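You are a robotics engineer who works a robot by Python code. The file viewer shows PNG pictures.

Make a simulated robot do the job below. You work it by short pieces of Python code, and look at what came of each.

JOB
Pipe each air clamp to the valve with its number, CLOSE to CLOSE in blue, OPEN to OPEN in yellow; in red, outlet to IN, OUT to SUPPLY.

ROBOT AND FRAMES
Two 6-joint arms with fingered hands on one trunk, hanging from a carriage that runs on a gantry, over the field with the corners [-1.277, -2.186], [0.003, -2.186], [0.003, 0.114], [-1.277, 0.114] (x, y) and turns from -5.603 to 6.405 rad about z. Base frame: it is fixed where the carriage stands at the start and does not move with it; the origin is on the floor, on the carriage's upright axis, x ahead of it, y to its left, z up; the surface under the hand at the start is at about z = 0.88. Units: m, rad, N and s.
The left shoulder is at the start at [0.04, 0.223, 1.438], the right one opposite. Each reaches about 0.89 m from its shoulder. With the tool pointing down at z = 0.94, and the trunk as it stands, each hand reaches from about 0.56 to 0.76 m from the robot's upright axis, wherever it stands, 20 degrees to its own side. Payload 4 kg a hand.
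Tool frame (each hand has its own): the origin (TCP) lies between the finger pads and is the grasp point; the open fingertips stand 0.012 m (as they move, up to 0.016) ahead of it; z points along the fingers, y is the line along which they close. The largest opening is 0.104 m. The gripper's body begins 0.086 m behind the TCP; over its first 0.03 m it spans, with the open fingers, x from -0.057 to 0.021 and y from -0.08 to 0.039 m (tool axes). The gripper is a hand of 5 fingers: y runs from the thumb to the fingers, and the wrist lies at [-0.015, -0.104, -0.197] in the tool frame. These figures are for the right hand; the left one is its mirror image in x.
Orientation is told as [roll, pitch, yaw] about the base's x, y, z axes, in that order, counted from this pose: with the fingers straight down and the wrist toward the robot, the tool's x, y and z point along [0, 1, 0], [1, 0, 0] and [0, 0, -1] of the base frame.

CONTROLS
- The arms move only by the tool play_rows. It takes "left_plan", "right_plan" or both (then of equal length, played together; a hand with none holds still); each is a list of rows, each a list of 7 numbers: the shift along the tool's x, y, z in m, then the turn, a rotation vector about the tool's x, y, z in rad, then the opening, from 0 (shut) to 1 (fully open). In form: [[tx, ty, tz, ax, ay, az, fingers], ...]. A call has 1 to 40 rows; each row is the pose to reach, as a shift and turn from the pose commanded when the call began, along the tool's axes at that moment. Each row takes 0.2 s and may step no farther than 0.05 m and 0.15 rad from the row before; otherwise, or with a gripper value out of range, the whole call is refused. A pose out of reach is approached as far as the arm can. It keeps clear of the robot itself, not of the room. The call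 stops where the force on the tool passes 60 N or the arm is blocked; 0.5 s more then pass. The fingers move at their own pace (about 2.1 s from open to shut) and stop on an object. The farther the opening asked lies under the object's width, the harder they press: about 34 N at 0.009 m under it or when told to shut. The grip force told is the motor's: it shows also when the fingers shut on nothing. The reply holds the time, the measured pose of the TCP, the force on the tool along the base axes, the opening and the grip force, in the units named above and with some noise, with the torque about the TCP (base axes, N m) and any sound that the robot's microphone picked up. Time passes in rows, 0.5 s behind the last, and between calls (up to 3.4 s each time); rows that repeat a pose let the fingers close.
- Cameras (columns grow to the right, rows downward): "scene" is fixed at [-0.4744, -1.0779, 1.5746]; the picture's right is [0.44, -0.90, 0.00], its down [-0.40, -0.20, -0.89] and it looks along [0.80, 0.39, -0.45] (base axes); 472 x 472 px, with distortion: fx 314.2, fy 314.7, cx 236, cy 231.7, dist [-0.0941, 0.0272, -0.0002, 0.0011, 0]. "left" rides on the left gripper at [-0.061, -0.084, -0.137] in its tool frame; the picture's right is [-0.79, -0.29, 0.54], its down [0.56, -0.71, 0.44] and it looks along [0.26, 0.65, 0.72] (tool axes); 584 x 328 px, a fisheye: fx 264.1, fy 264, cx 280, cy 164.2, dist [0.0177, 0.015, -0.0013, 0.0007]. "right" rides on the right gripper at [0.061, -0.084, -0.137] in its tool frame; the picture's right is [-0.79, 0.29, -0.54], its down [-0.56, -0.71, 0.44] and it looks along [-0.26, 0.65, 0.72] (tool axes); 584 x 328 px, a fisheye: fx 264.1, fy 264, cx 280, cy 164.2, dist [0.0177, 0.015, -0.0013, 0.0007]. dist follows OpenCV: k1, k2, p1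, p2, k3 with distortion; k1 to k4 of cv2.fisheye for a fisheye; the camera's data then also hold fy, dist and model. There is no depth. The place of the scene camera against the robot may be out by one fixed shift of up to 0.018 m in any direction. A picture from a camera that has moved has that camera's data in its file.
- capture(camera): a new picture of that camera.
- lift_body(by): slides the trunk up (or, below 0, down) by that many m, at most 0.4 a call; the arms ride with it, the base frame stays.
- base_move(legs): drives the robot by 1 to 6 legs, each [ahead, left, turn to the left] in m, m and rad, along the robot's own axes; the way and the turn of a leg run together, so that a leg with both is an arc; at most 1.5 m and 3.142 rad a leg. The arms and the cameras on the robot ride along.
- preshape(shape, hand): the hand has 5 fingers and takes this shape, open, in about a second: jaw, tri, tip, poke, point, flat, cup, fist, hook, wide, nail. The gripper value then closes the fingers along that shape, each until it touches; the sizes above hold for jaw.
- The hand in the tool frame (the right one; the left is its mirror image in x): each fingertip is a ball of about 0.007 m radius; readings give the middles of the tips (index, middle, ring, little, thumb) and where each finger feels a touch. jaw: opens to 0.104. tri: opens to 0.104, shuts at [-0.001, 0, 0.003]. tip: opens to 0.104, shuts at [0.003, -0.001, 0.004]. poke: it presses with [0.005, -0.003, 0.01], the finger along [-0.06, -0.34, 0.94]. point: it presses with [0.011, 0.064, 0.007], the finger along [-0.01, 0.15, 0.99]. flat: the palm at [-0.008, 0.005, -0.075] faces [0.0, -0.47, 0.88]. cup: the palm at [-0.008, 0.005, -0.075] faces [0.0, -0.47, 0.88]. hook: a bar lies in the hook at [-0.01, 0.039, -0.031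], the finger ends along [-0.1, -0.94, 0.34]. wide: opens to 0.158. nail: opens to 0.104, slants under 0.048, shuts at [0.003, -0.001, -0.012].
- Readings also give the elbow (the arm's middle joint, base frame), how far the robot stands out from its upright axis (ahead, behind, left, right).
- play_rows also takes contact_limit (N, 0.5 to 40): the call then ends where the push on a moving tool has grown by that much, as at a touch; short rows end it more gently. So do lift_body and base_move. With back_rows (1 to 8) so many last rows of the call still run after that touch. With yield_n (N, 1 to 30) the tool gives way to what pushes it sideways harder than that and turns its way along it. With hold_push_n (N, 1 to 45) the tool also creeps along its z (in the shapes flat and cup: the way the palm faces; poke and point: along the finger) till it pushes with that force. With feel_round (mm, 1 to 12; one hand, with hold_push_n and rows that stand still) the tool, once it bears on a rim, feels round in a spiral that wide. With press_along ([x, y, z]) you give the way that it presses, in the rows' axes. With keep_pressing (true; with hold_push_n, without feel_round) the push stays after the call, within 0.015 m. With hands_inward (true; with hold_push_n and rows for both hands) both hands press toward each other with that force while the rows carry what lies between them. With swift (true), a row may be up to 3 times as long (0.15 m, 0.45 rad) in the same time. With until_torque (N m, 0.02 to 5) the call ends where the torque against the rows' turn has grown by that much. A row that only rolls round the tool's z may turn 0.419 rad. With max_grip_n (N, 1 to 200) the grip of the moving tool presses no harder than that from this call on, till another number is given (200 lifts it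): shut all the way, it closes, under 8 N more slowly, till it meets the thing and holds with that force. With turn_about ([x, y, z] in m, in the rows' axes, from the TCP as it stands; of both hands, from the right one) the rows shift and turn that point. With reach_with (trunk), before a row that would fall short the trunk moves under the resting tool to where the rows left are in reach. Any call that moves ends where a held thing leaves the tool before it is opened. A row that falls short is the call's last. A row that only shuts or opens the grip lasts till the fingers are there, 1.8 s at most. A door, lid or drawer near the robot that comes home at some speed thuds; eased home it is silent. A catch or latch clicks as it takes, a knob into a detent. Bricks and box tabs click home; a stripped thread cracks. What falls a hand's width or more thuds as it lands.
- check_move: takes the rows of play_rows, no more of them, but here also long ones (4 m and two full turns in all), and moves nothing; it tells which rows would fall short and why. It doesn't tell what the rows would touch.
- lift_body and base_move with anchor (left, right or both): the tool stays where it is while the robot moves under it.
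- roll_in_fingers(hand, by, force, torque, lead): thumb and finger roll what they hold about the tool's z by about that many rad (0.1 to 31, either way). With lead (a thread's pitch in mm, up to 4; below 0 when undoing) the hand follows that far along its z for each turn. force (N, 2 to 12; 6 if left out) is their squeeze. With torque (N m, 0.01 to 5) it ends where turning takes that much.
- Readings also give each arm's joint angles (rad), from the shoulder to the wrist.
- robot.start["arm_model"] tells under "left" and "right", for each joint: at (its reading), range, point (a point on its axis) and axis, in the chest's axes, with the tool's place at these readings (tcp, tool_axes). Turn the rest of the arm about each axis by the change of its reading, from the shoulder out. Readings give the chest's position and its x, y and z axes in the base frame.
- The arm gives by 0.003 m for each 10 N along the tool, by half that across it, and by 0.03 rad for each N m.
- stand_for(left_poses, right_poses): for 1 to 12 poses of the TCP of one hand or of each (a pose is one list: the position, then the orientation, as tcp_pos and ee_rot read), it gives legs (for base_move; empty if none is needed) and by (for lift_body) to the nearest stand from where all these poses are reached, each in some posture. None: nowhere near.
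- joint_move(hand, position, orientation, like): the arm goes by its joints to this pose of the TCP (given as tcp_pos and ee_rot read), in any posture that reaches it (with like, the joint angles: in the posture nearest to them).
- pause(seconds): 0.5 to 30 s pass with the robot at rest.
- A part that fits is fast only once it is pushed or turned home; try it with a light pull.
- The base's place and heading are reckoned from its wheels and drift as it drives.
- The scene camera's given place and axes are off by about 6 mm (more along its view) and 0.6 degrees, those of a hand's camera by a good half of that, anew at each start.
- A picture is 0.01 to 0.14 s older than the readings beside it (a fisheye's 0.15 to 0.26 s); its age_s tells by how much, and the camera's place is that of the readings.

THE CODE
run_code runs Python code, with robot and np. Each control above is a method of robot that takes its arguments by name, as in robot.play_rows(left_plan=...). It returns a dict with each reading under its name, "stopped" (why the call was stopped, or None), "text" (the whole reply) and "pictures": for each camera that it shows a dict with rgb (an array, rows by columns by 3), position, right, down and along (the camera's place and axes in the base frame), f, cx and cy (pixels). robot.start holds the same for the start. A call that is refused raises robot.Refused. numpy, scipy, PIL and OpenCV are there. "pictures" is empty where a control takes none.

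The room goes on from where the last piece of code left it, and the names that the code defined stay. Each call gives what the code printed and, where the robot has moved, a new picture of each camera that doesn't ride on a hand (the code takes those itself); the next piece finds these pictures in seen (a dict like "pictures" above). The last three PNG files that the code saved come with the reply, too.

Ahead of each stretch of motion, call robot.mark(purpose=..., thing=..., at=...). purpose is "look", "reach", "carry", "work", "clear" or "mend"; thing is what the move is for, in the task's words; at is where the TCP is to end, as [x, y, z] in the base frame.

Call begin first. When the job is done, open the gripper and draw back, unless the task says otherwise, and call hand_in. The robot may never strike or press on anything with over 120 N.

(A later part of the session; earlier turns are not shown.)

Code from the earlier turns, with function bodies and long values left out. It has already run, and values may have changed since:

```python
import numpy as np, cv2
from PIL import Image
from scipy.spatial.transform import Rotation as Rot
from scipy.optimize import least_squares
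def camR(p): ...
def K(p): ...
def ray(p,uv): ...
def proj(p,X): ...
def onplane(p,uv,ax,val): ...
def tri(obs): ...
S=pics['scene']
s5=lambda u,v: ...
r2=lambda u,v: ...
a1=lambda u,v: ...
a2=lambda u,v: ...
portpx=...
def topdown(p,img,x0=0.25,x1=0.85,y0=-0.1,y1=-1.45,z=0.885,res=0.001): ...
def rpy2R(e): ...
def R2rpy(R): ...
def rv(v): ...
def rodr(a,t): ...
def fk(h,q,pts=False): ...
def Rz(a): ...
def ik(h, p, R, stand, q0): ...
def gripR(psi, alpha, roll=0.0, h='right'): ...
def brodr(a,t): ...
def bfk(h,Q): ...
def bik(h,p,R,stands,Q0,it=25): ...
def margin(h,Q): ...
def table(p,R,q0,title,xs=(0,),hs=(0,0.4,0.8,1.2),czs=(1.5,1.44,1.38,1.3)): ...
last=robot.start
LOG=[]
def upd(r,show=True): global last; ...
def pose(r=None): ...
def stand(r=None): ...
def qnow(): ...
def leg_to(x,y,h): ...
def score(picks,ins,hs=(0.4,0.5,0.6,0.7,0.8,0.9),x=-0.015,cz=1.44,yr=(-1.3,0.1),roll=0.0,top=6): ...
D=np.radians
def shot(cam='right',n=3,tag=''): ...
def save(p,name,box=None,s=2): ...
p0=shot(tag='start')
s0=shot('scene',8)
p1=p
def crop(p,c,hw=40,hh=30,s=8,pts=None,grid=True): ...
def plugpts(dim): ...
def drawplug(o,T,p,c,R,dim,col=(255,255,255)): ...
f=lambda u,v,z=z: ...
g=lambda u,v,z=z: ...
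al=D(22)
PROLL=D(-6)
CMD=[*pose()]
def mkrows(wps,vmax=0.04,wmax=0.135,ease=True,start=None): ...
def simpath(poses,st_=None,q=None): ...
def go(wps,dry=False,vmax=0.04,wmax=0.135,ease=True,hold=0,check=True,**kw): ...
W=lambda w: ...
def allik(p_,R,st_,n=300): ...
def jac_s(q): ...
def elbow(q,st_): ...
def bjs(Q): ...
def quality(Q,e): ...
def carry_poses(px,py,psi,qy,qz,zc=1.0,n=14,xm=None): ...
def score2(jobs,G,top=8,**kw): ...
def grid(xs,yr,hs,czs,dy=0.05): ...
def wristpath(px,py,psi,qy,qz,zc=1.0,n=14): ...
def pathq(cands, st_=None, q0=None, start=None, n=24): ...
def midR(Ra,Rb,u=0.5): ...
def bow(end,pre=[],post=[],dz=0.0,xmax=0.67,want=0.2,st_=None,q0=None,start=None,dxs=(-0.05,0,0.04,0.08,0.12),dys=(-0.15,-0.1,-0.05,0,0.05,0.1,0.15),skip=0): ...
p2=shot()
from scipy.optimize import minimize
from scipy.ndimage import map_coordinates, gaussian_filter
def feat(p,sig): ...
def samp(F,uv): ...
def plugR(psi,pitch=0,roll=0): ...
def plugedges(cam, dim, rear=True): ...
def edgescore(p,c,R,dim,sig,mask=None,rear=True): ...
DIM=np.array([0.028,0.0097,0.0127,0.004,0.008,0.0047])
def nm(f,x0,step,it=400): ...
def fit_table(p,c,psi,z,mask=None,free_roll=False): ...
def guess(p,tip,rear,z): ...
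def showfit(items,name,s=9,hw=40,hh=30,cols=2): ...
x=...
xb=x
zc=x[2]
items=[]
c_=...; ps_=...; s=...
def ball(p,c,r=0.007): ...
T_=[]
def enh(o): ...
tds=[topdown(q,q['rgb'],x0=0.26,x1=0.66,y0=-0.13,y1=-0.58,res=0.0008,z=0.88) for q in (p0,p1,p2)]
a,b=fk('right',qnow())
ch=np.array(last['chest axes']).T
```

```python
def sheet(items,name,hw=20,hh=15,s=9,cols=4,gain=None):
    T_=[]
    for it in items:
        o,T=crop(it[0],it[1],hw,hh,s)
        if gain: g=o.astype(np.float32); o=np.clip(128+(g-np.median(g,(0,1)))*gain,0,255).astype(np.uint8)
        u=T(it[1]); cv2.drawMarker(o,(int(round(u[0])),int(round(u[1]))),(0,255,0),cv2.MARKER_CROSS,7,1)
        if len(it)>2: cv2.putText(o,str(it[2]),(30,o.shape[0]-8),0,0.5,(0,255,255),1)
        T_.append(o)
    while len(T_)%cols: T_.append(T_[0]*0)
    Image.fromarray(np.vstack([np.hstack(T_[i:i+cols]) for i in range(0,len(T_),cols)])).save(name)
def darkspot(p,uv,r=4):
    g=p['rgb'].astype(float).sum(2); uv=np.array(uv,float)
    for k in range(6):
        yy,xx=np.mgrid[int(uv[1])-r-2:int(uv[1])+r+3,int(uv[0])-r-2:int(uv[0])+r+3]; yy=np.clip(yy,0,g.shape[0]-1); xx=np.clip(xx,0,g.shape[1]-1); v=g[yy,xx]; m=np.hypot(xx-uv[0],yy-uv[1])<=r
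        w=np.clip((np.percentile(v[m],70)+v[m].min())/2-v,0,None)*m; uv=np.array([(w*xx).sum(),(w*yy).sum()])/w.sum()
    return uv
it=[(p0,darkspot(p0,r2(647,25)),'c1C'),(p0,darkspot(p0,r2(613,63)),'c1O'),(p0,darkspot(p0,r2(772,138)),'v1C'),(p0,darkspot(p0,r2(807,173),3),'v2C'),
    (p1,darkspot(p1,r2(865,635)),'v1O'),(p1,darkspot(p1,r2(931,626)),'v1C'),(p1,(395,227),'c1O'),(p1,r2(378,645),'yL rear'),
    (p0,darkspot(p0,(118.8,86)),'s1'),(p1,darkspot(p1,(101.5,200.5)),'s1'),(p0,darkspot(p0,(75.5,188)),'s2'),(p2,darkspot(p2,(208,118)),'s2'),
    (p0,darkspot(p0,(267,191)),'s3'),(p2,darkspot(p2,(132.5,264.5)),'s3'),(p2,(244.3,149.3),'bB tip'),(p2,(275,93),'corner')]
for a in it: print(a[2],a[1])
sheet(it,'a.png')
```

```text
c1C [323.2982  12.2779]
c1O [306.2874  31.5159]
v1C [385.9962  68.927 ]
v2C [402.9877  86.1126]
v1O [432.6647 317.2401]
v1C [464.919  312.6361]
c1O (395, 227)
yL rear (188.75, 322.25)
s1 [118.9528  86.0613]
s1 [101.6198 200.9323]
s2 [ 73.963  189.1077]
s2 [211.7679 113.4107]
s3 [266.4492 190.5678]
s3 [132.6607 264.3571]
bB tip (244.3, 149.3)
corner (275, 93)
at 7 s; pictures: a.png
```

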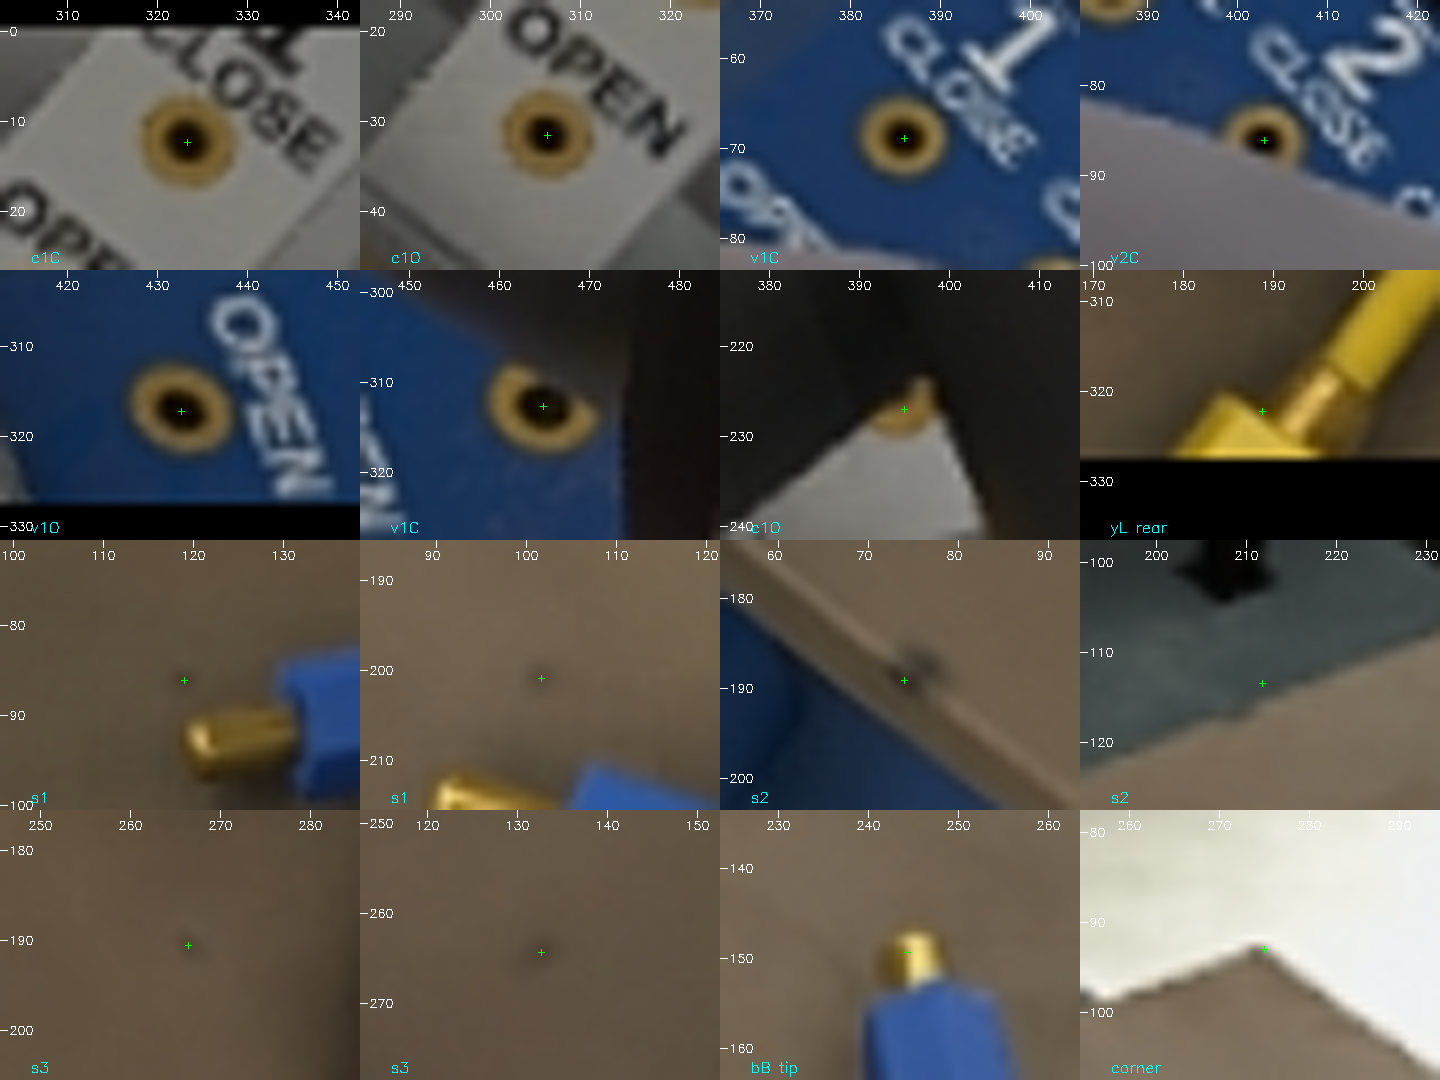

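```python
MT0=np.array([0.061,-0.084,-0.137]); MR0=np.mean([q['tcp'][1].T@camR(q) for q in (p0,p1,p2)],0); U,_,Vt=np.linalg.svd(MR0); MR0=U@Vt
COLS=['c2','c1','v1','v2','v3','v4','SUP','c4','c3','OUT','IN','AIR']
def colrow(k): return (k[:2],int(k[2]=='C')) if k[0] in 'cv' else (k,0)
OBS=[]   # (shot, name, uv, sigma)
for k,v in portpx.items(): OBS.append((s0,k,v,0.3))
for q,k,uv in [(p0,'c1C',it[0][1]),(p0,'c1O',it[1][1]),(p0,'v1C',it[2][1]),(p0,'v2C',it[3][1]),(p1,'v1O',it[4][1]),(p1,'v1C',it[5][1])]: OBS.append((q,k,uv,0.3))
for q,k,uv in [(p0,'t_s1',it[8][1]),(p1,'t_s1',it[9][1]),(p0,'t_s3',it[12][1]),(p2,'t_s3',it[13][1]),
  (p0,'p_bBt',(130.3,130.8)),(p1,'p_bBt',(68.7,268.7)),(p2,'p_bBt',(244.5,150.3)),(p0,'p_bBr',(174.3,119.8)),(p1,'p_bBr',(128.6,285.0)),(p2,'p_bBr',(253.3,183.3)),
  (p0,'p_bAt',(120.7,93.7)),(p1,'p_bAt',(90.0,214.7)),(p0,'p_bAr',(162.3,86.5)),(p1,'p_bAr',(145.3,232.7)),
  (p0,'p_yLt',(225.3,155.5)),(p2,'p_yLt',(192.5,223)),(p0,'p_yRt',(269.5,165.5)),(p2,'p_yRt',(158.3,278.8)),(p0,'p_yRr',(265.2,132)),(p2,'p_yRr',(220.7,303.7)),(p0,'p_yLr',(225.4,120.3)),(p1,'p_yLr',(197.8,317.2))]: OBS.append((q,k,uv,0.6))
TIPOBS=[(p2,0,(273.8,177.6)),(p2,1,(293.3,190.2)),(p1,0,(284,141.7)),(p1,1,(304.2,156))]
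PAR={}
def wT(off,st_):  # reckoned frame of a stand -> world
    R=Rz(off[2]); c=np.array([st_[0],st_[1],0]); return R,c+[off[0],off[1],0]-R@c
def mkcam(q,pos,R): 
    d={k:v for k,v in q.items()}; d['position']=pos; d['right'],d['down'],d['along']=R.T; return d
def camof(q,P,world=True,useshot=True,mode=None):
    if q['cam']=='scene': return mkcam(q,q['position']+P['sc'][:3],rv(P['sc'][3:])@camR(q))
    a,R=q['tcp']; pos=a+R@(MT0+P['m'][:3]); Rc=R@rv(P['m'][3:])@MR0
    if (mode or MODE)=='given': pos=q['position']+R@P['m'][:3]; Rc=camR(q)@MR0.T@rv(P['m'][3:])@MR0
    e=P.get('e%d'%q['id'])
    if useshot and e is not None: pos=pos+e[:3]; Rc=rv(e[3:])@Rc
    if world and q['sid']>0 and 's%d'%q['sid'] in P:
        Rw,t=wT(P['s%d'%q['sid']],q['stand']); pos=Rw@pos+t; Rc=Rw@Rc
    return mkcam(q,pos,Rc)
def ptof(k,P):
    if k[:2]=='t_': return np.r_[P[k],P['zt'][0]]
    if k[:2]=='p_': return np.r_[P[k],P['zt'][0]+0.0088]
    if k[:2]=='f_': return P[k]
    c_,r_=colrow(k); y=P['y'][COLS.index(c_)]; return np.array([P['x'][0]+P['x'][1]*(y+0.7),y,P['z'][r_]])
MODE='tcp'; EXTRA=[]
def BA(verbose=True,se=(0.0006,0.0015),P0=None):
    P=dict(m=np.zeros(6),sc=np.zeros(6),x=np.array([0.74,0]),z=np.array([0.918,0.969]),zt=np.array([0.88]),y=np.array([onplane(S,portpx[c+'O' if c[0] in 'cv' else c],0,0.74)[1] for c in COLS]))
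    shots={id(o[0]):o[0] for o in OBS}
    for q in shots.values():
        if q['cam']!='scene':
            P['e%d'%q['id']]=np.zeros(6)
            if q['sid']>0: P['s%d'%q['sid']]=np.zeros(3)
    for q,k,uv,s in OBS:
        if k[:2] in('t_','p_') and k not in P: P[k]=onplane(q,uv,2,0.885)[:2]
    for k in P:
        if k in (P0 or PAR): P[k]=np.array((P0 or PAR)[k],float)
    keys=list(P); sz=np.cumsum([0]+[len(P[k]) for k in keys]); un=lambda x:{k:x[sz[i]:sz[i+1]] for i,k in enumerate(keys)}
    byshot={i:[o for o in OBS if id(o[0])==i] for i in shots}
    def res(x,rep=False):
        P=un(x); r=[]
        for i,q in shots.items():
            os_=byshot[i]; d=np.atleast_2d(proj(camof(q,P),[ptof(o[1],P) for o in os_]))-np.array([o[2] for o in os_]); r.append((d/np.array([o[3] for o in os_])[:,None]).ravel())
            if rep: print(q['id'],q['cam'],'rms %.2f'%np.sqrt((d**2).mean()),'e',np.round(P.get('e%d'%q['id'],np.zeros(1))*1000,1), [(o[1],np.round(dd,1).tolist()) for o,dd in zip(os_,d) if np.abs(dd).max()>2.5*o[3]])
        cm=mkcam(p0,MT0+P['m'][:3],rv(P['m'][3:])@MR0)
        if MODE=='tcp':
            for q,i,uv in TIPOBS: r.append((proj(cm,q['tips'][i])-uv)/2.5)
        r+= [P['m']/([0.004]*3+[0.007]*3),P['sc']/([0.01]*3+[0.012]*3),[P['x'][1]/0.01],np.diff(P['y'][2:7],2)/0.0002,[(P['z'][1]-P['z'][0]-(P['y'][2]-P['y'][6])/4)/0.002],[(P['zt'][0]-0.88)/0.005]]
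        for k in keys:
            if k[0]=='e': r.append(P[k]/([se[0]]*3+[se[1]]*3))
            if k[0]=='s' and k!='sc': r.append(P[k]/[0.015,0.015,0.02])
        for f in EXTRA: r.append(np.atleast_1d(f(P)))
        return np.concatenate(r)
    s=least_squares(res,np.concatenate([P[k] for k in keys]),x_scale=0.002,loss='soft_l1',f_scale=2.0)
    P=un(s.x); C=np.sqrt(np.diag(np.linalg.pinv(s.jac.T@s.jac))); Cs=un(C)
    if verbose:
        res(s.x,True); print('cost',s.cost)
        for k in keys:
            if k in('m','sc','x','z','zt','y') or (k[0]=='s'): print(k,np.round(P[k],4),'+-',np.round(Cs[k],4))
    return P
MODE='given'; Pg=BA(); MODE='tcp'; PAR=BA()
```

```text
1 scene rms 0.06 e [0.] []
0 right rms 0.32 e [-0.  -0.  -0.   0.1  0.1 -0. ] []
2 right rms 0.18 e [-0.  -0.1  0.1 -0.2 -0.1 -0.1] []
3 right rms 0.66 e [ 0.   0.1 -0.   0.1  0.1 -0. ] [('p_bBr', [-0.4, 1.8])]
cost 13.123576775061014
m [-0.007  -0.0012 -0.002   0.0022 -0.0013  0.0021] +- [0.0016 0.0018 0.0033 0.0033 0.0035 0.0064]
sc [-0.0003  0.0001 -0.001   0.0035  0.0005  0.0036] +- [0.009  0.0088 0.0086 0.0038 0.0065 0.0058]
x [0.7181 0.0004] +- [0.0051 0.0076]
z [0.9293 0.9798] +- [0.004  0.0038]
zt [0.8788] +- [0.0035]
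y [-0.2459 -0.3771 -0.5341 -0.5844 -0.6347 -0.685  -0.7354 -0.8917 -1.0232 -1.1051 -1.1538 -1.2406] +- [0.004  0.0032 0.0033 0.0034 0.0036 0.0039 0.0042 0.005  0.0059 0.0066 0.0069 0.0077]
s1 [ 0.005   0.003  -0.0036] +- [0.0033 0.0036 0.0045]
1 scene rms 0.06 e [0.] []
0 right rms 0.35 e [-0.  -0.   0.   0.2  0.1 -0. ] []
2 right rms 0.18 e [-0.1 -0.3  0.1 -0.5 -0.1 -0.2] []
3 right rms 0.65 e [ 0.1  0.3 -0.1  0.2 -0.  -0.1] [('p_bBr', [-0.4, 1.9])]
cost 14.79907197768361
m [-0.0047 -0.0028  0.001   0.0052 -0.0009  0.0004] +- [0.0013 0.0015 0.0017 0.0033 0.0035 0.006 ]
sc [-0.0019 -0.0006 -0.0008  0.0034  0.0017  0.0044] +- [0.0089 0.0088 0.0085 0.0038 0.0063 0.0058]
x [ 0.7194 -0.0007] +- [0.0048 0.0076]
z [0.9258 0.9765] +- [0.0029 0.0025]
zt [0.8748] +- [0.002]
y [-0.243  -0.3745 -0.5321 -0.5826 -0.6331 -0.6835 -0.734  -0.8909 -1.0227 -1.105  -1.1538 -1.2409] +- [0.0035 0.0027 0.0031 0.0033 0.0035 0.0038 0.0041 0.005  0.0059 0.0066 0.007  0.0077]
s1 [ 0.0062  0.0063 -0.0054] +- [0.0029 0.0031 0.0045]
at 7 s; pictures: none, as the robot has not moved
```

```python
def cal(q):  # calibrated camera in the reckoned frame of its own stand
    for sg in (2.0,1.0,0.5): feat(q,sg)
    return camof(q,PAR,world=False,useshot=False)
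DIM=np.array([0.030,0.0095,0.0125,0.004,0.008,0.0047])
def fit_table(p,c,psi,z,mask=None,rear=True,size=False):
    best=None
    for r0 in (0,0.35,-0.35):
        x=np.array([c[0],c[1],psi,r0])
        for sig in (1.0,0.5):
            x,s=nm(lambda x:-edgescore(p,np.r_[x[:2],z],plugR(x[2],0,x[3]),DIM,sig,mask,rear),x,[0.001*sig,0.001*sig,0.04*sig,0.1],250)
        if best is None or s>best[1]: best=(x,s)
    x,s=best; return np.r_[x[:2],z],x[2],x[3],s
zc=0.8855; q=cal(p2); items=[]; fits=[]
for t_,r_ in [((192.5,223),r2(497,490)),((158.3,278.8),(220.7,303.7)),(r2(152,529),r2(236,617)),((244.5,150.3),(253.3,183.3))]:
    c_,ps_,ro,s=fit_table(q,*guess(q,t_,r_,zc),zc); print(c_,np.degrees([ps_,ro]),s); items.append((q,c_,plugR(ps_,0,ro))); fits.append((c_,ps_,ro))
# plug size from the fully visible yellow one
c_,ps_,ro=fits[1]; x=np.r_[c_[:2],ps_,ro,DIM[:4]]
for k in range(3): x,s=nm(lambda x:-edgescore(q,np.r_[x[:2],zc],plugR(x[2],0,x[3]),np.r_[x[4:],DIM[4:]],0.5),x,[0.0004,0.0004,0.02,0.05,0.0005,0.0003,0.0005,0.0002],800)
print(x,s); DIM[:4]=x[4:]; items[1]=(q,np.r_[x[:2],zc],plugR(x[2],0,x[3]))
showfit(items,'a.png')
```

```text
[ 0.4325 -0.371   0.8855] [207.5874  11.7562] 11.45956857688725
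[ 0.4557 -0.4206  0.8855] [210.5699  22.5245] 12.990021214634181
[ 0.4145 -0.4784  0.8855] [194.3865 -25.3802] 14.766818042099477
[ 0.3907 -0.3029  0.8855] [148.7581  16.1651] 15.094743433594704
[ 0.4558 -0.4206  3.679   0.4012  0.0294  0.0095  0.0128  0.0039] 13.264557538181544
at 7 s; pictures: a.png
```

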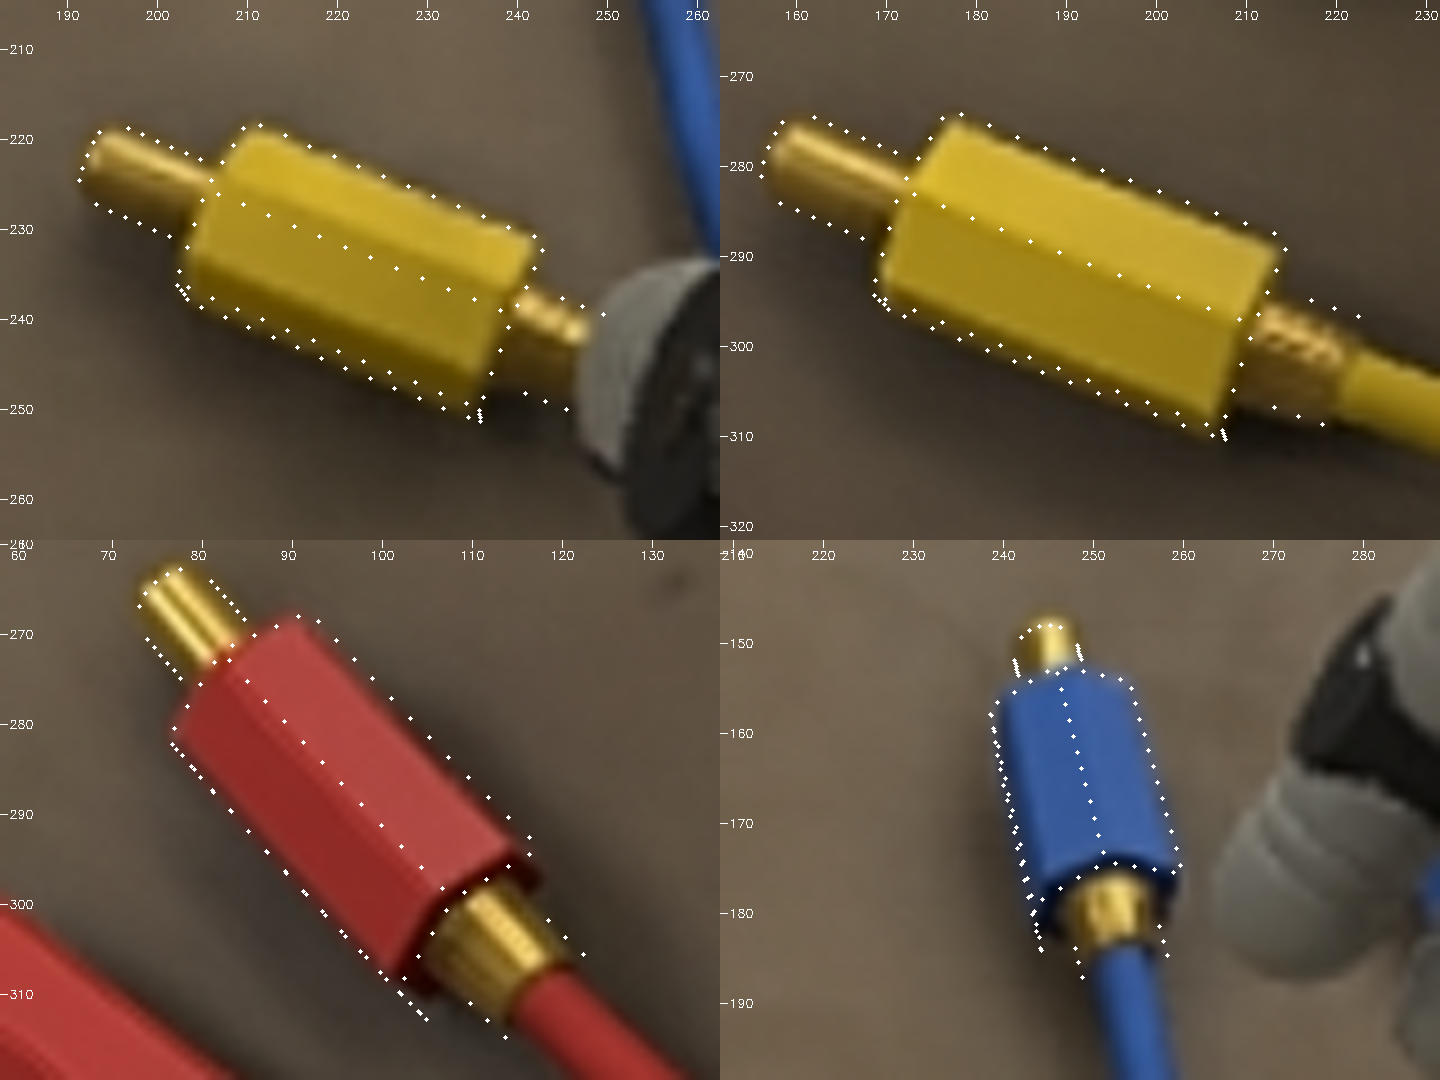

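```python
NS=8
def plugedges(cam,dim,rear=True):
    N=NS; L,Rc,sl,sr,fl,fr=dim; a=np.arange(N+1)*2*np.pi/N+(np.pi/8 if N==8 else 0); V=np.c_[np.zeros(N+1),Rc*np.cos(a),Rc*np.sin(a)]; ex=np.array([1.,0,0]); P=[];T=[];Wt=[]
    nmv=(V[:-1]+V[1:])/2; u=cam-nmv; u[:,0]=0; cs=np.einsum('ij,ij->i',nmv,u)/np.linalg.norm(nmv,axis=1)/np.linalg.norm(u,axis=1); vis=cs>0
    def add(a,b,n,w):
        t=((np.arange(n)+.5)/n)[:,None]; P.append(a+(b-a)*t);T.append(np.tile(b-a,(n,1)));Wt.append(np.full(n,w))
    for i in range(N):
        k=int(vis[i])+int(vis[i-1])
        if k: add(V[i]-ex*L/2,V[i]+ex*L/2,12,1.0 if k==1 else 0.7*min(1,max(0,min(cs[i],cs[i-1])-0.3)/0.3))
        if vis[i]:
            add(V[i]+ex*L/2,V[i+1]+ex*L/2,4,cs[i])
            if rear: add(V[i]-ex*L/2,V[i+1]-ex*L/2,4,cs[i])
    r=np.array([0,cam[1],cam[2]]); r/=np.linalg.norm(r); s=np.cross(ex,r); dist=np.hypot(cam[1],cam[2])
    h0=max(0,(L/2-cam[0])/dist*Rc*0.9)+0.001
    for sg in (1,-1):
        add(ex*(L/2+h0)+sg*s*sr,ex*(L/2+sl-0.0012)+sg*s*sr,6,1.5)
        if rear: add(-ex*(L/2+0.001+max(0,(cam[0]+L/2)/dist*Rc*0.9))+sg*s*fr*1.1,-ex*(L/2+fl)+sg*s*fr*0.9,3,0.7)
    sg=1 if cam[0]<L/2+sl else -1; t=np.linspace(-0.7,0.7,5)[:,None]
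    P.append(ex*(L/2+sl)+(sr-0.0008)*(np.sin(t)*s+sg*np.cos(t)*r)); T.append(np.cos(t)*s-sg*np.sin(t)*r); Wt.append(np.full(5,1.5))
    return np.concatenate(P),np.concatenate(T),np.concatenate(Wt)
DIM=np.array([0.0295,0.009,0.0127,0.0038,0.008,0.0047])
for NS in (6,8):
    items=[]; dims=[]
    for (c_,ps_,ro) in fits:
        best=None
        for r0 in (0,0.3,-0.3):
            x=np.r_[c_[:2],ps_,r0,DIM[:4]]
            for sig in (1.0,0.5,0.5): x,s=nm(lambda x:-edgescore(q,np.r_[x[:2],zc],plugR(x[2],0,x[3]),np.r_[x[4:],DIM[4:]],sig),x,[0.0004,0.0004,0.02,0.05,0.0005,0.0003,0.0005,0.0002],400)
            if best is None or s>best[1]: best=(x,s)
        x,s=best; print(NS,x,round(s,2)); items.append((q,np.r_[x[:2],zc],plugR(x[2],0,x[3]))); dims.append(x[4:])
    d0=DIM.copy(); DIM[:4]=np.median(dims[:3],0); showfit(items,'n%d.png'%NS); print(DIM); 
    if NS==6: DIM=d0
```

```text
6 [ 0.4324 -0.3712  3.6382 -0.4622  0.0293  0.0089  0.0128  0.0035] 10.96
6 [ 0.4561 -0.4211  3.6793 -0.5489  0.0295  0.0088  0.0128  0.0032] 11.72
6 [ 0.4141 -0.4785  3.3779  0.4088  0.0299  0.0085  0.0127  0.0035] 13.6
6 [ 0.3897 -0.3022  2.5547  0.6531  0.0309  0.0083  0.0147  0.0015] 15.18
[0.0295 0.0088 0.0128 0.0035 0.008  0.0047]
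8 [ 0.4324 -0.3711  3.6389  0.2446  0.029   0.0096  0.0131  0.0035] 12.15
8 [ 0.4559 -0.4208  3.6648 -0.4602  0.0293  0.0084  0.0128  0.0039] 12.43
8 [ 0.4141 -0.4786  3.3802  0.4734  0.0301  0.0081  0.0126  0.0035] 15.31
8 [ 0.39   -0.3025  2.5963  0.1904  0.031   0.0081  0.0135  0.003 ] 15.34
[0.0293 0.0084 0.0128 0.0035 0.008  0.0047]
at 7 s; pictures: n6.png, n8.png
```

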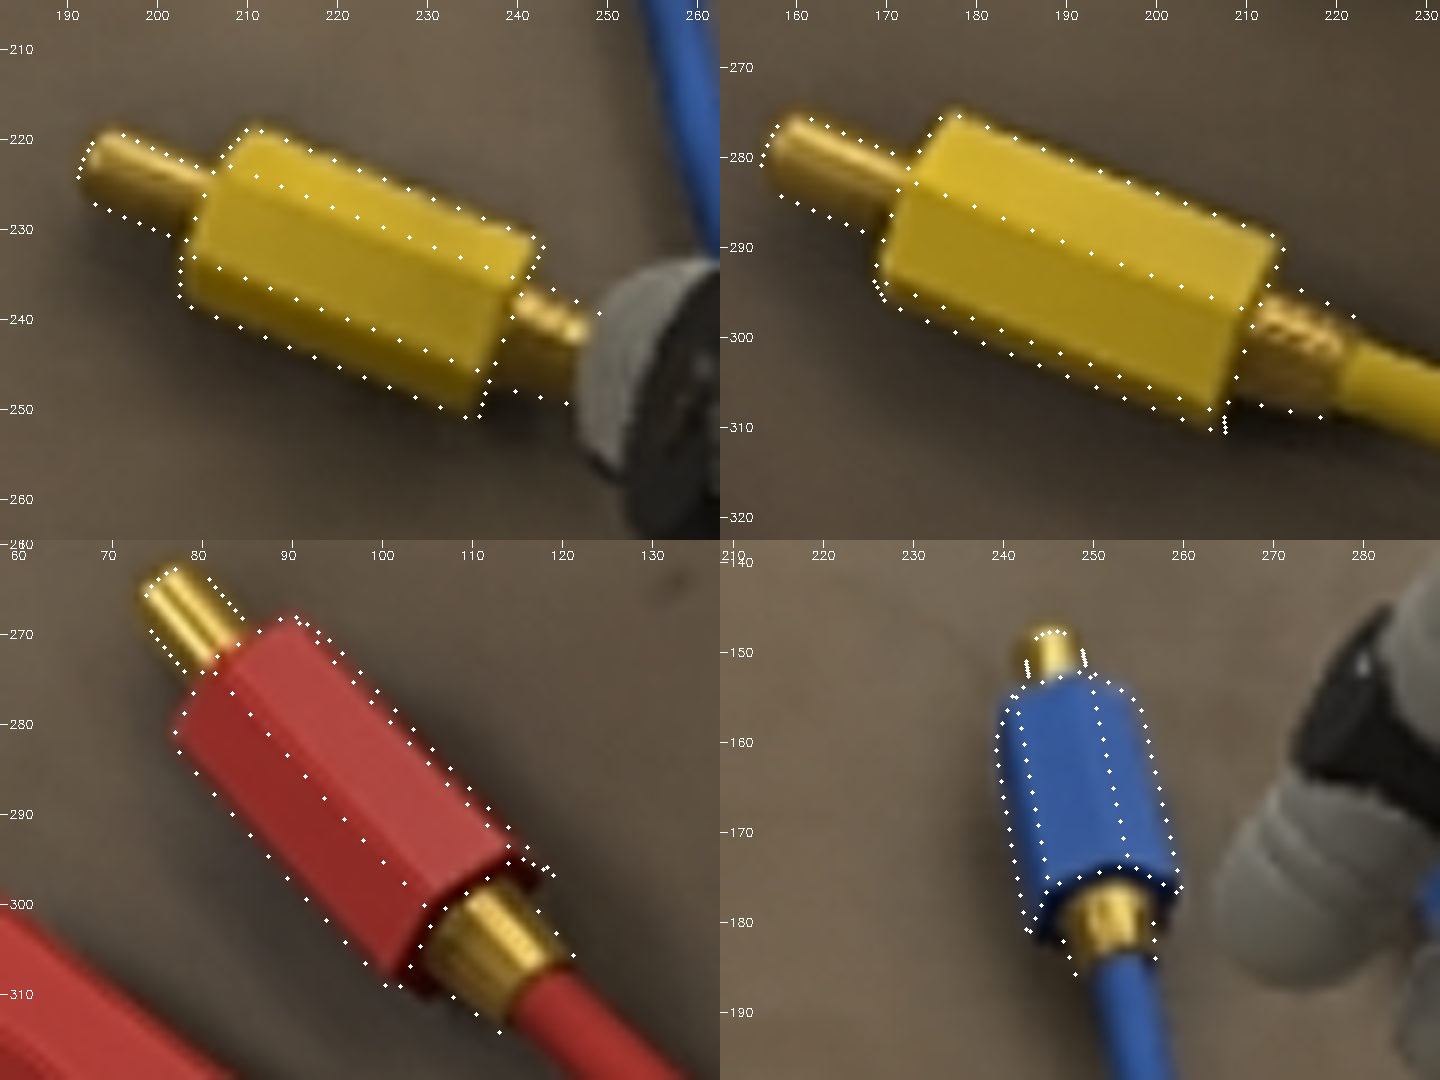

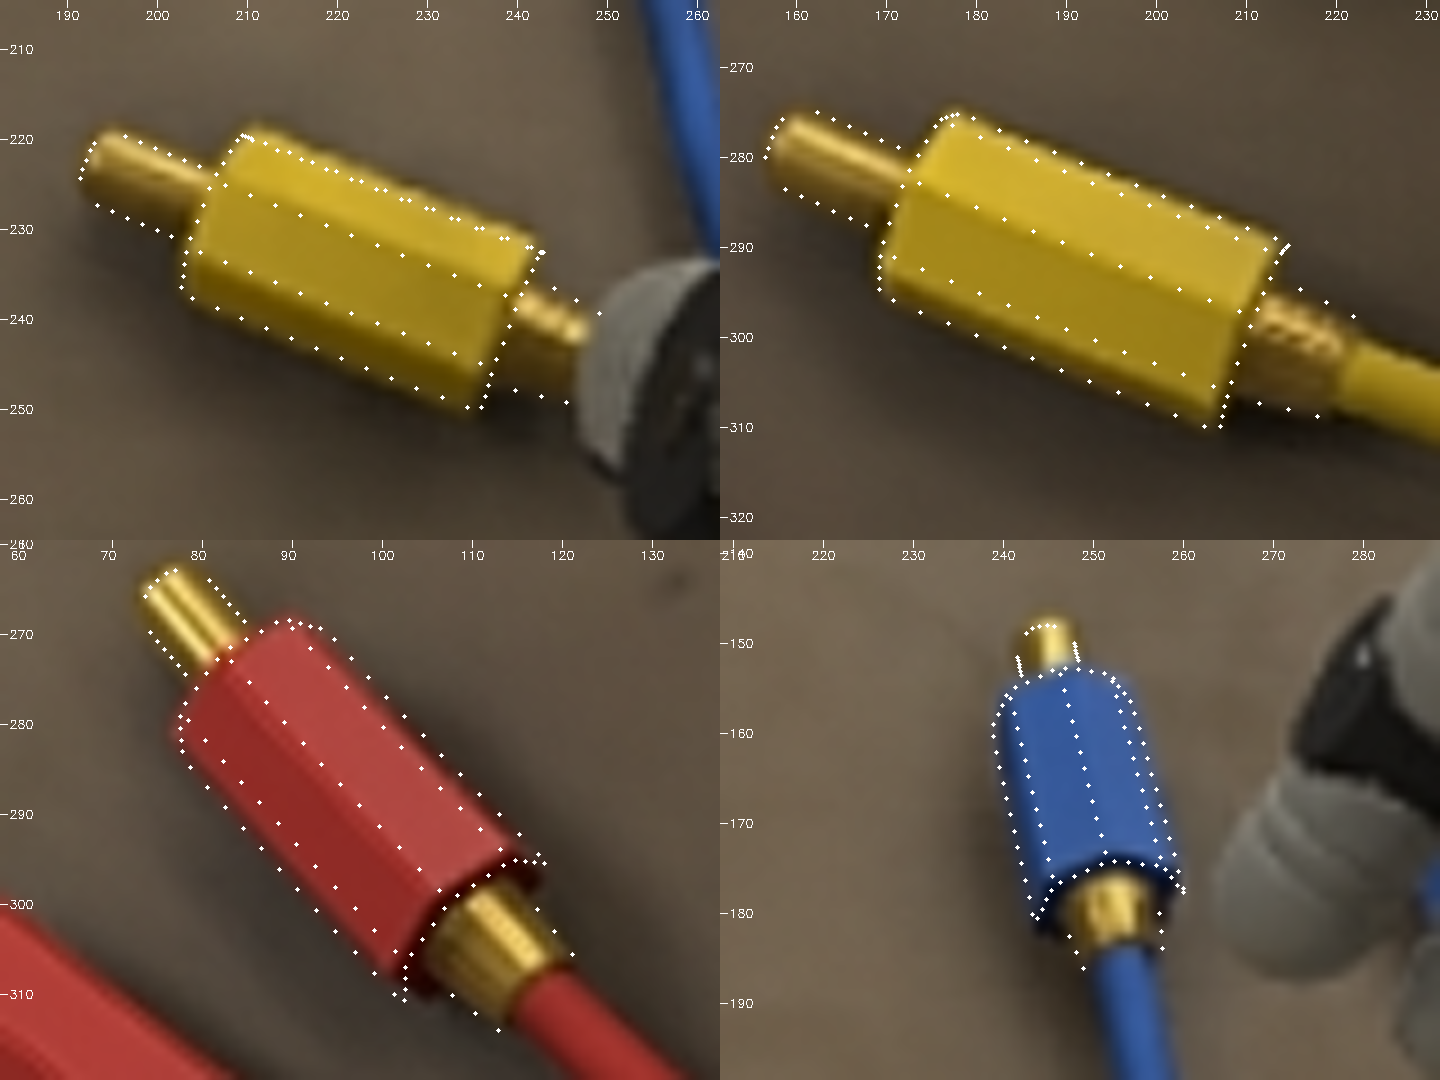

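```python
NS=6; DIM=np.array([0.0295,0.0088,0.0128,0.0035,0.008,0.0047]); HEX=np.pi/6
PIN=np.array([0.0002,0,0.0049])
c=np.array([0.4324,-0.3712,0.8855]); psi=D(208.4); Rg=gripR(psi,al,PROLL); g=c-Rg@PIN; print(g)
robot.mark(purpose='reach',thing='yellow hose',at=[float(v) for v in g])
go([(g+[0,0,0.025]-0.005*Rg[:,2],Rg,W(0.032)),(g+[0,0,0.012],Rg,W(0.032)),(g+[0,0,-0.008],Rg,W(0.032))],vmax=0.008,ease=False,contact_limit=2.0)
print(last['text'][last['text'].find('right_tcp'):])
a,R=pose(); tips=np.array(last['right_fingertips']); print((tips@R.T+a)[[0,1,4]])
p3=shot(); p3['tips']=tips; save(p3,'r.png')
```

```text
[ 0.4344 -0.3706  0.8899]
rows 10 max err 0.0000 min margin 0.42 max dq 0.03 end q [-0.21  0.81  1.45  1.61 -1.58 -1.46]
t 10.2 stop stopped in row 10 (right hand): the force on the tool changed by as much as was asked; the commanded pose now lies on the row's line, as far along as the tool got | tcp [ 0.4333 -0.3697  0.8954] rpy [0.385, -0.105, 2.063] F [-0.4, -0.3, 0.2] T [-0.04, 0.0, -0.03] w 0.0327 g 0.0
    right_touch : [None, None, None, None, [-0.0059, -0.0262, 0.0106]]
    right joints allow a turn about the tool's z of : [3.142, -0.524]
    stopped in row 10 (right hand) : the force on the tool changed by as much as was asked; the commanded pose now lies on the row's line, as far along as the tool got
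right_tcp_pos: [0.4333, -0.3697, 0.8954]
right_ee_rot: [0.385, -0.105, 2.063]
right_ft_force: [-0.4, -0.3, 0.2]
right_torque: [-0.04, 0.0, -0.03]
right_width: 0.0327
right_grip_force: 0.0
right_shape: tri
right_fingertips: [[0.0079, 0.0225, 0.0045], [-0.0103, 0.0237, 0.0035], [-0.0258, -0.0066, -0.0556], [-0.0412, -0.0097, -0.0604], [-0.0001, -0.0239, 0.0024]]
right_touch: [-, -, -, -, [-0.0059, -0.0262, 0.0106]]
right_joint angles: [-0.234, 0.841, 0.0, 1.499, 1.651, -1.567, -1.422]
right_elbow: [0.308, -0.554, 1.2074]
right joints allow a turn about the tool's z of: [3.142, -0.524]
trunk travel left (down, up): [-0.611, 0.189]
robot x, y, heading: [-0.0157, -0.1967, 0.706]
stands out: [0.669, 0.094, 0.487, 0.612]
chest position: [-0.0163, -0.1986, 1.4377]
chest axes: [[0.7622, 0.6473, 0.0], [-0.6473, 0.7622, -0.0001], [0.0, 0.0, 1.0]]
stopped in row 10 (right hand): the force on the tool changed by as much as was asked; the commanded pose now lies on the row's line, as far along as the tool got
[[ 0.4147 -0.3541  0.8966]
 [ 0.4291 -0.3444  0.8908]
 [ 0.4437 -0.3908  0.8906]]
at 10 s; pictures: scene, r.png
```

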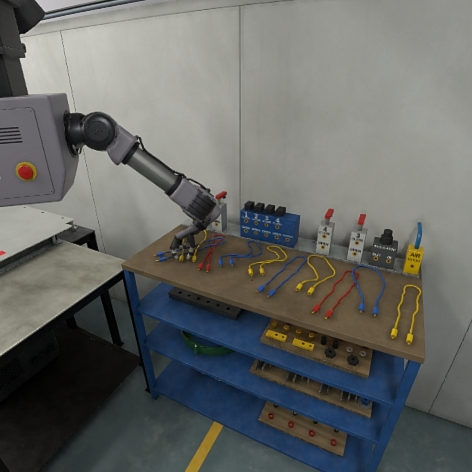

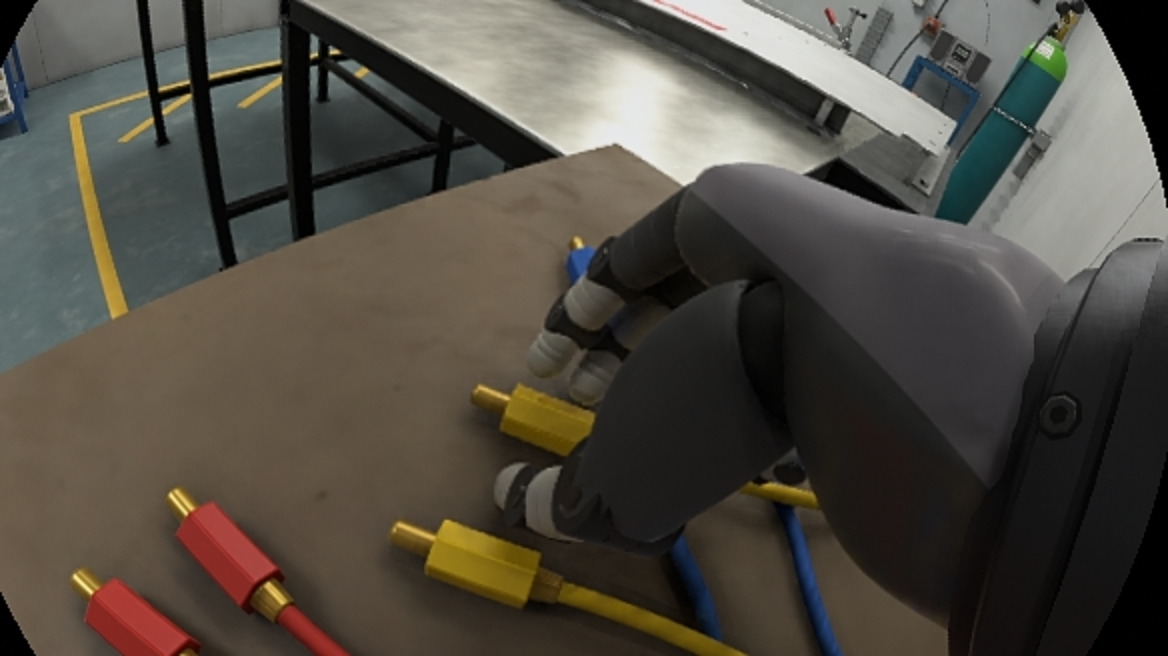

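```python
a,R=pose(); print('touch',a+R@np.array([-0.0059,-0.0262,0.0106]))
EXTRA=[lambda P:(P['zt'][0]-0.8803)/0.0006]
OBS+=[(p3,'t_s3',darkspot(p3,r2(320,495)),0.6),(p3,'p_yLt',(237.7,196.3),0.6),(p3,'p_yRt',(196.8,266.3),0.6),(p3,'p_yRr',(280,296.5),0.6),(p3,'p_bBt',(287.5,121.5),0.8),
      (p2,'p_rLt',(76.3,265.2),0.6),(p3,'p_rLt',(86.5,247.3),0.6),(p2,'p_rLr',(116.5,309),0.6),(p3,'p_rLr',(141.7,305.3),0.6),(p2,'t_cor',(274.6,92.6),1.5),(p3,'t_cor',(308,71.7),1.5)]
sheet([(o[0],o[2],o[1]) for o in OBS[-11:]],'a.png')
PAR=BA()
q=cal(p3); zc=0.888
def fit_table(p,c,psi,z,mask=None,rear=True,rolls=(HEX,)):
    best=None
    for r0 in rolls:
        x=np.array([c[0],c[1],psi,r0])
        for sig in (2.0,1.0,0.5):
            x,s=nm(lambda x:-edgescore(p,np.r_[x[:2],z],plugR(x[2],0,x[3]),DIM,sig,mask,rear)+2*(x[3]-r0)**2,x,[0.001*sig,0.001*sig,0.04*sig,0.1],250)
        if best is None or s>best[1]: best=(x,s)
    x,s=best; return np.r_[x[:2],z],x[2],x[3],s
items=[]
for q,t_,r_,rear in [(cal(p2),(192.5,223),r2(497,490),True),(cal(p3),(237.7,196.3),(312,223),False),(cal(p2),(158.3,278.8),(220.7,303.7),True),(cal(p3),(196.8,266.3),(280,296.5),True)]:
    c_,ps_,ro,s=fit_table(q,*guess(q,t_,r_,zc),zc,rear=rear); print(c_,np.degrees([ps_,ro]),s,'in tool',(c_-a)@R); items.append((q,c_,plugR(ps_,0,ro)))
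showfit(items,'b.png',hw=50,hh=30,s=7)
```

```text
touch [ 0.4463 -0.3908  0.8807]
1 scene rms 0.06 e [0.] []
0 right rms 0.38 e [-0.  -0.  -0.1  0.5  0.6 -0.2] []
2 right rms 0.20 e [ 0.  -0.3  0.4 -0.8 -0.7 -0. ] []
3 right rms 0.64 e [-0.2  2.8  0.4  1.1  0.7 -1.6] [('p_bBr', [-0.2, 2.0])]
4 right rms 0.39 e [ 0.1 -1.2 -0.5 -0.4 -0.3  1.3] []
cost 29.900717255394973
m [-0.0048 -0.0011  0.0035  0.0025 -0.0044  0.0009] +- [0.0012 0.0012 0.0014 0.0032 0.0034 0.0058]
sc [ 0.0025  0.0037 -0.0034  0.0019  0.0017  0.0055] +- [0.0088 0.0088 0.0086 0.0038 0.0064 0.0059]
x [ 0.716  -0.0045] +- [0.0046 0.0076]
z [0.9268 0.9771] +- [0.0026 0.0022]
zt [0.8802] +- [0.0006]
y [-0.2444 -0.3752 -0.5309 -0.581  -0.6311 -0.6813 -0.7314 -0.8872 -1.0183 -1.1002 -1.1487 -1.2354] +- [0.0034 0.0026 0.003  0.0031 0.0033 0.0036 0.0039 0.0048 0.0056 0.0063 0.0067 0.0074]
s1 [-0.0002 -0.0001  0.0018] +- [0.002  0.0027 0.0041]
[ 0.4328 -0.3708  0.888 ] [207.992   33.7415] 10.531443783819782 in tool [-0.0018 -0.0015  0.0071]
[ 0.432  -0.3654  0.888 ] [208.0254  33.8719] 9.519592556114182 in tool [-0.0038  0.0036  0.0069]
[ 0.456  -0.4192  0.888 ] [210.1204  25.2482] 10.988170520743967 in tool [ 0.0025 -0.0549  0.0028]
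[ 0.4548 -0.4147  0.888 ] [210.8757  28.683 ] 10.744090254148086 in tool [ 0.0013 -0.0503  0.0029]
at 10 s; pictures: a.png, b.png
```

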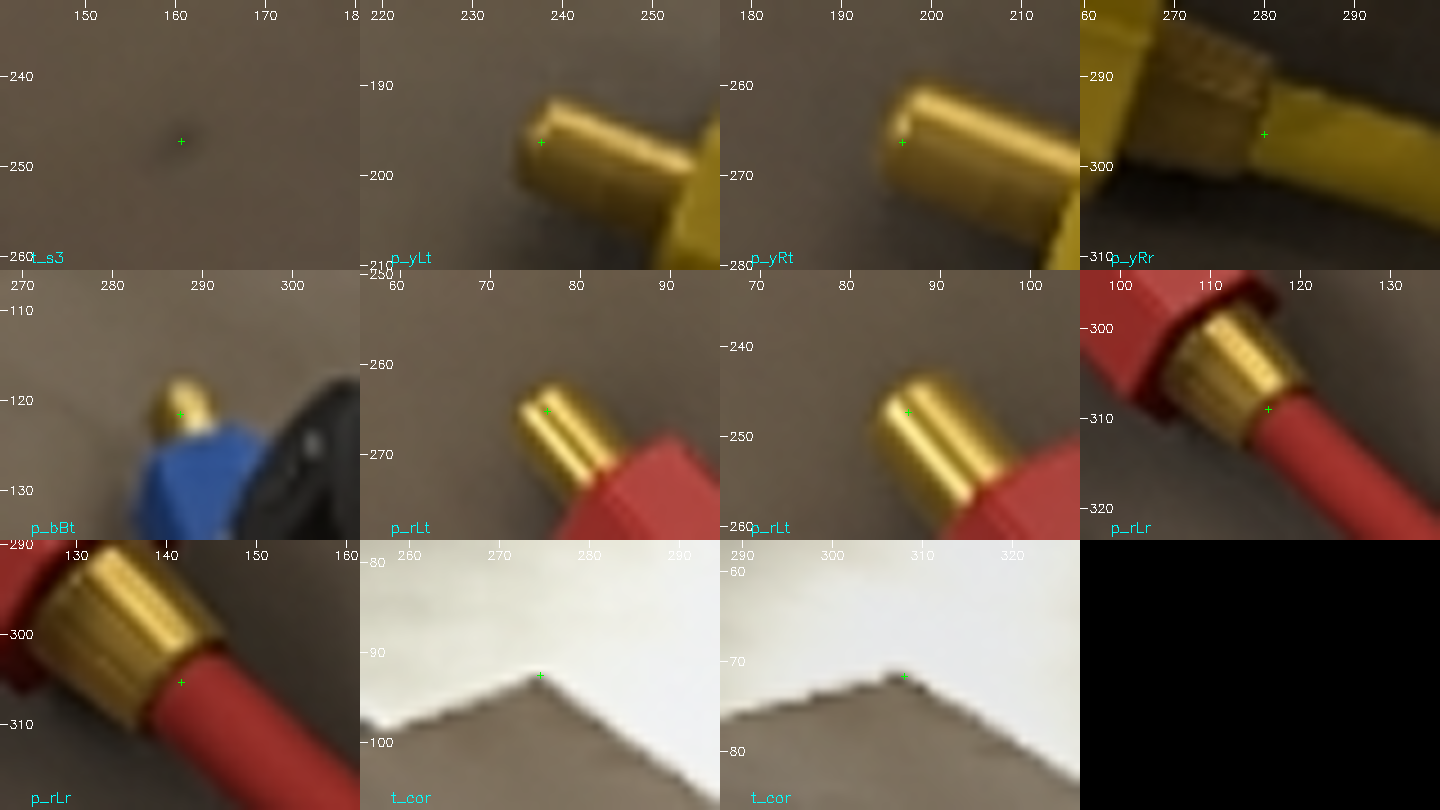

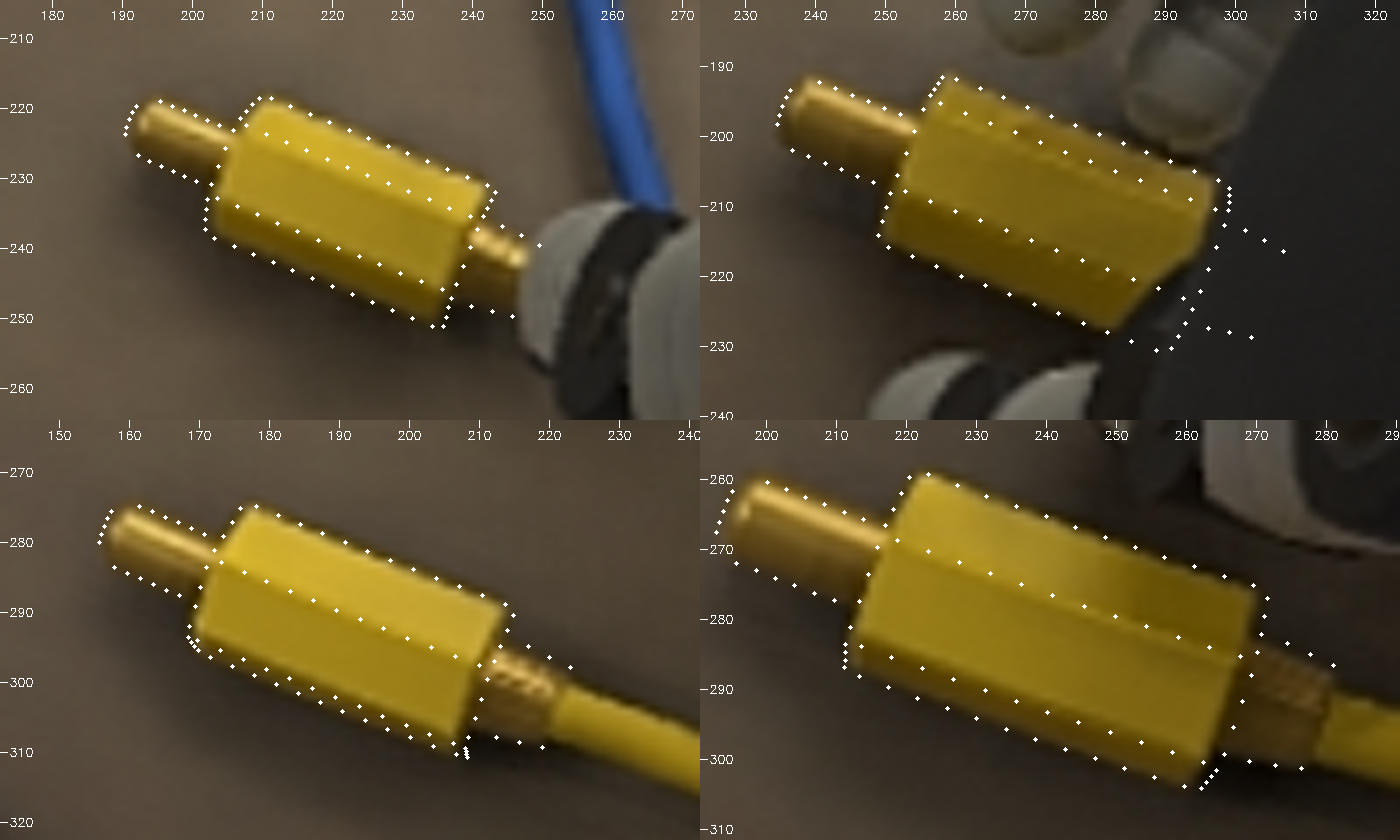

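```python
for q in (p0,p1,p2,p3):
    a,R=q['tcp']; print((q['position']-a)@R, 'world diff',q['position']-(a+R@MT0), Rot.from_matrix(camR(q)@(R@MR0).T).as_rotvec())
MODE='given'; Pg=BA(P0=Pg)
a,b=fk('right',qnow()); ch=np.array(last['chest axes']).T; print('fk',ch@a+last['chest position'],pose()[0])
q=cal(p3); MODE='tcp'
```

```text
[ 0.0612 -0.085  -0.1351] world diff [-0.001   0.0002 -0.0019] [ 0.0009 -0.0006  0.0002]
[ 0.0623 -0.0861 -0.1365] world diff [-0.0025 -0.0003 -0.0005] [ 0.0005 -0.0007  0.0007]
[ 0.0639 -0.084  -0.1349] world diff [-0.0031 -0.0015 -0.0008] [-0.0011 -0.0015 -0.0004]
[ 0.0618 -0.0868 -0.1361] world diff [ 0.0003 -0.0029 -0.0009] [0.0031 0.0009 0.0004]
1 scene rms 0.06 e [0.] []
0 right rms 0.36 e [-0.  -0.  -0.1  0.5  0.3 -0.2] []
2 right rms 0.20 e [ 0.  -0.1  0.2 -0.4 -0.3  0. ] []
3 right rms 0.63 e [ 0.9  1.6  0.3  1.2 -0.4 -1.5] [('p_bBr', [-0.1, 1.9])]
4 right rms 0.32 e [-0.9 -1.3 -0.4 -0.7  0.4  1.4] []
cost 27.893741732584722
m [-0.0076  0.0008  0.0034  0.0003 -0.0053  0.0021] +- [0.0015 0.0013 0.002  0.0032 0.0034 0.0063]
sc [ 0.0032  0.0031 -0.0039  0.0014  0.0016  0.0042] +- [0.0089 0.0088 0.0087 0.0038 0.0064 0.0059]
x [ 0.7164 -0.0042] +- [0.0049 0.0077]
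z [0.9267 0.977 ] +- [0.0027 0.0024]
zt [0.8804] +- [0.0006]
y [-0.2477 -0.3782 -0.5337 -0.5838 -0.6338 -0.6839 -0.734  -0.8897 -1.0208 -1.1026 -1.1511 -1.2378] +- [0.0038 0.003  0.0033 0.0034 0.0036 0.0038 0.0041 0.005  0.0058 0.0065 0.0068 0.0075]
s1 [-0.0011 -0.0033  0.0033] +- [0.0026 0.003  0.0041]
fk [ 0.4335 -0.3718  0.8945] [ 0.4333 -0.3697  0.8954]
at 10 s; pictures: none, as the robot has not moved
```

```python
for i in range(3):
    r=robot.capture(camera='right'); q=r['pictures']['right']; print(r['text'],r['taken'],q['age_s'],q['position'],p3['position'],p3['age_s'])
    A=cv2.cvtColor(p3['rgb'],cv2.COLOR_RGB2GRAY).astype(np.float32); B=cv2.cvtColor(q['rgb'],cv2.COLOR_RGB2GRAY).astype(np.float32)
    for nm_,sl in [('red',np.s_[230:326,30:160]),('far',np.s_[10:130,30:200]),('yel',np.s_[250:320,185:300])]:
        wm=np.eye(2,3,dtype=np.float32); _,wm=cv2.findTransformECC(A[sl],B[sl],wm,cv2.MOTION_TRANSLATION); print('  ',nm_,wm[:,2])
```

```text
taken  0.249 [ 0.476  -0.4625  1.0348] [ 0.476  -0.4625  1.0348] 0.249
   red [0.0054 0.0152]
   far [-0.0006  0.0001]
   yel [ 0.0104 -0.0011]
taken  0.249 [ 0.476  -0.4625  1.0348] [ 0.476  -0.4625  1.0348] 0.249
   red [0.0071 0.002 ]
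   far [-0.0019  0.0027]
   yel [ 0.0071 -0.0039]
taken  0.249 [ 0.476  -0.4625  1.0348] [ 0.476  -0.4625  1.0348] 0.249
   red [ 0.0032 -0.0015]
   far [-0.0014 -0.002 ]
   yel [ 0.0086 -0.0042]
at 10 s; pictures: none, as the robot has not moved
```

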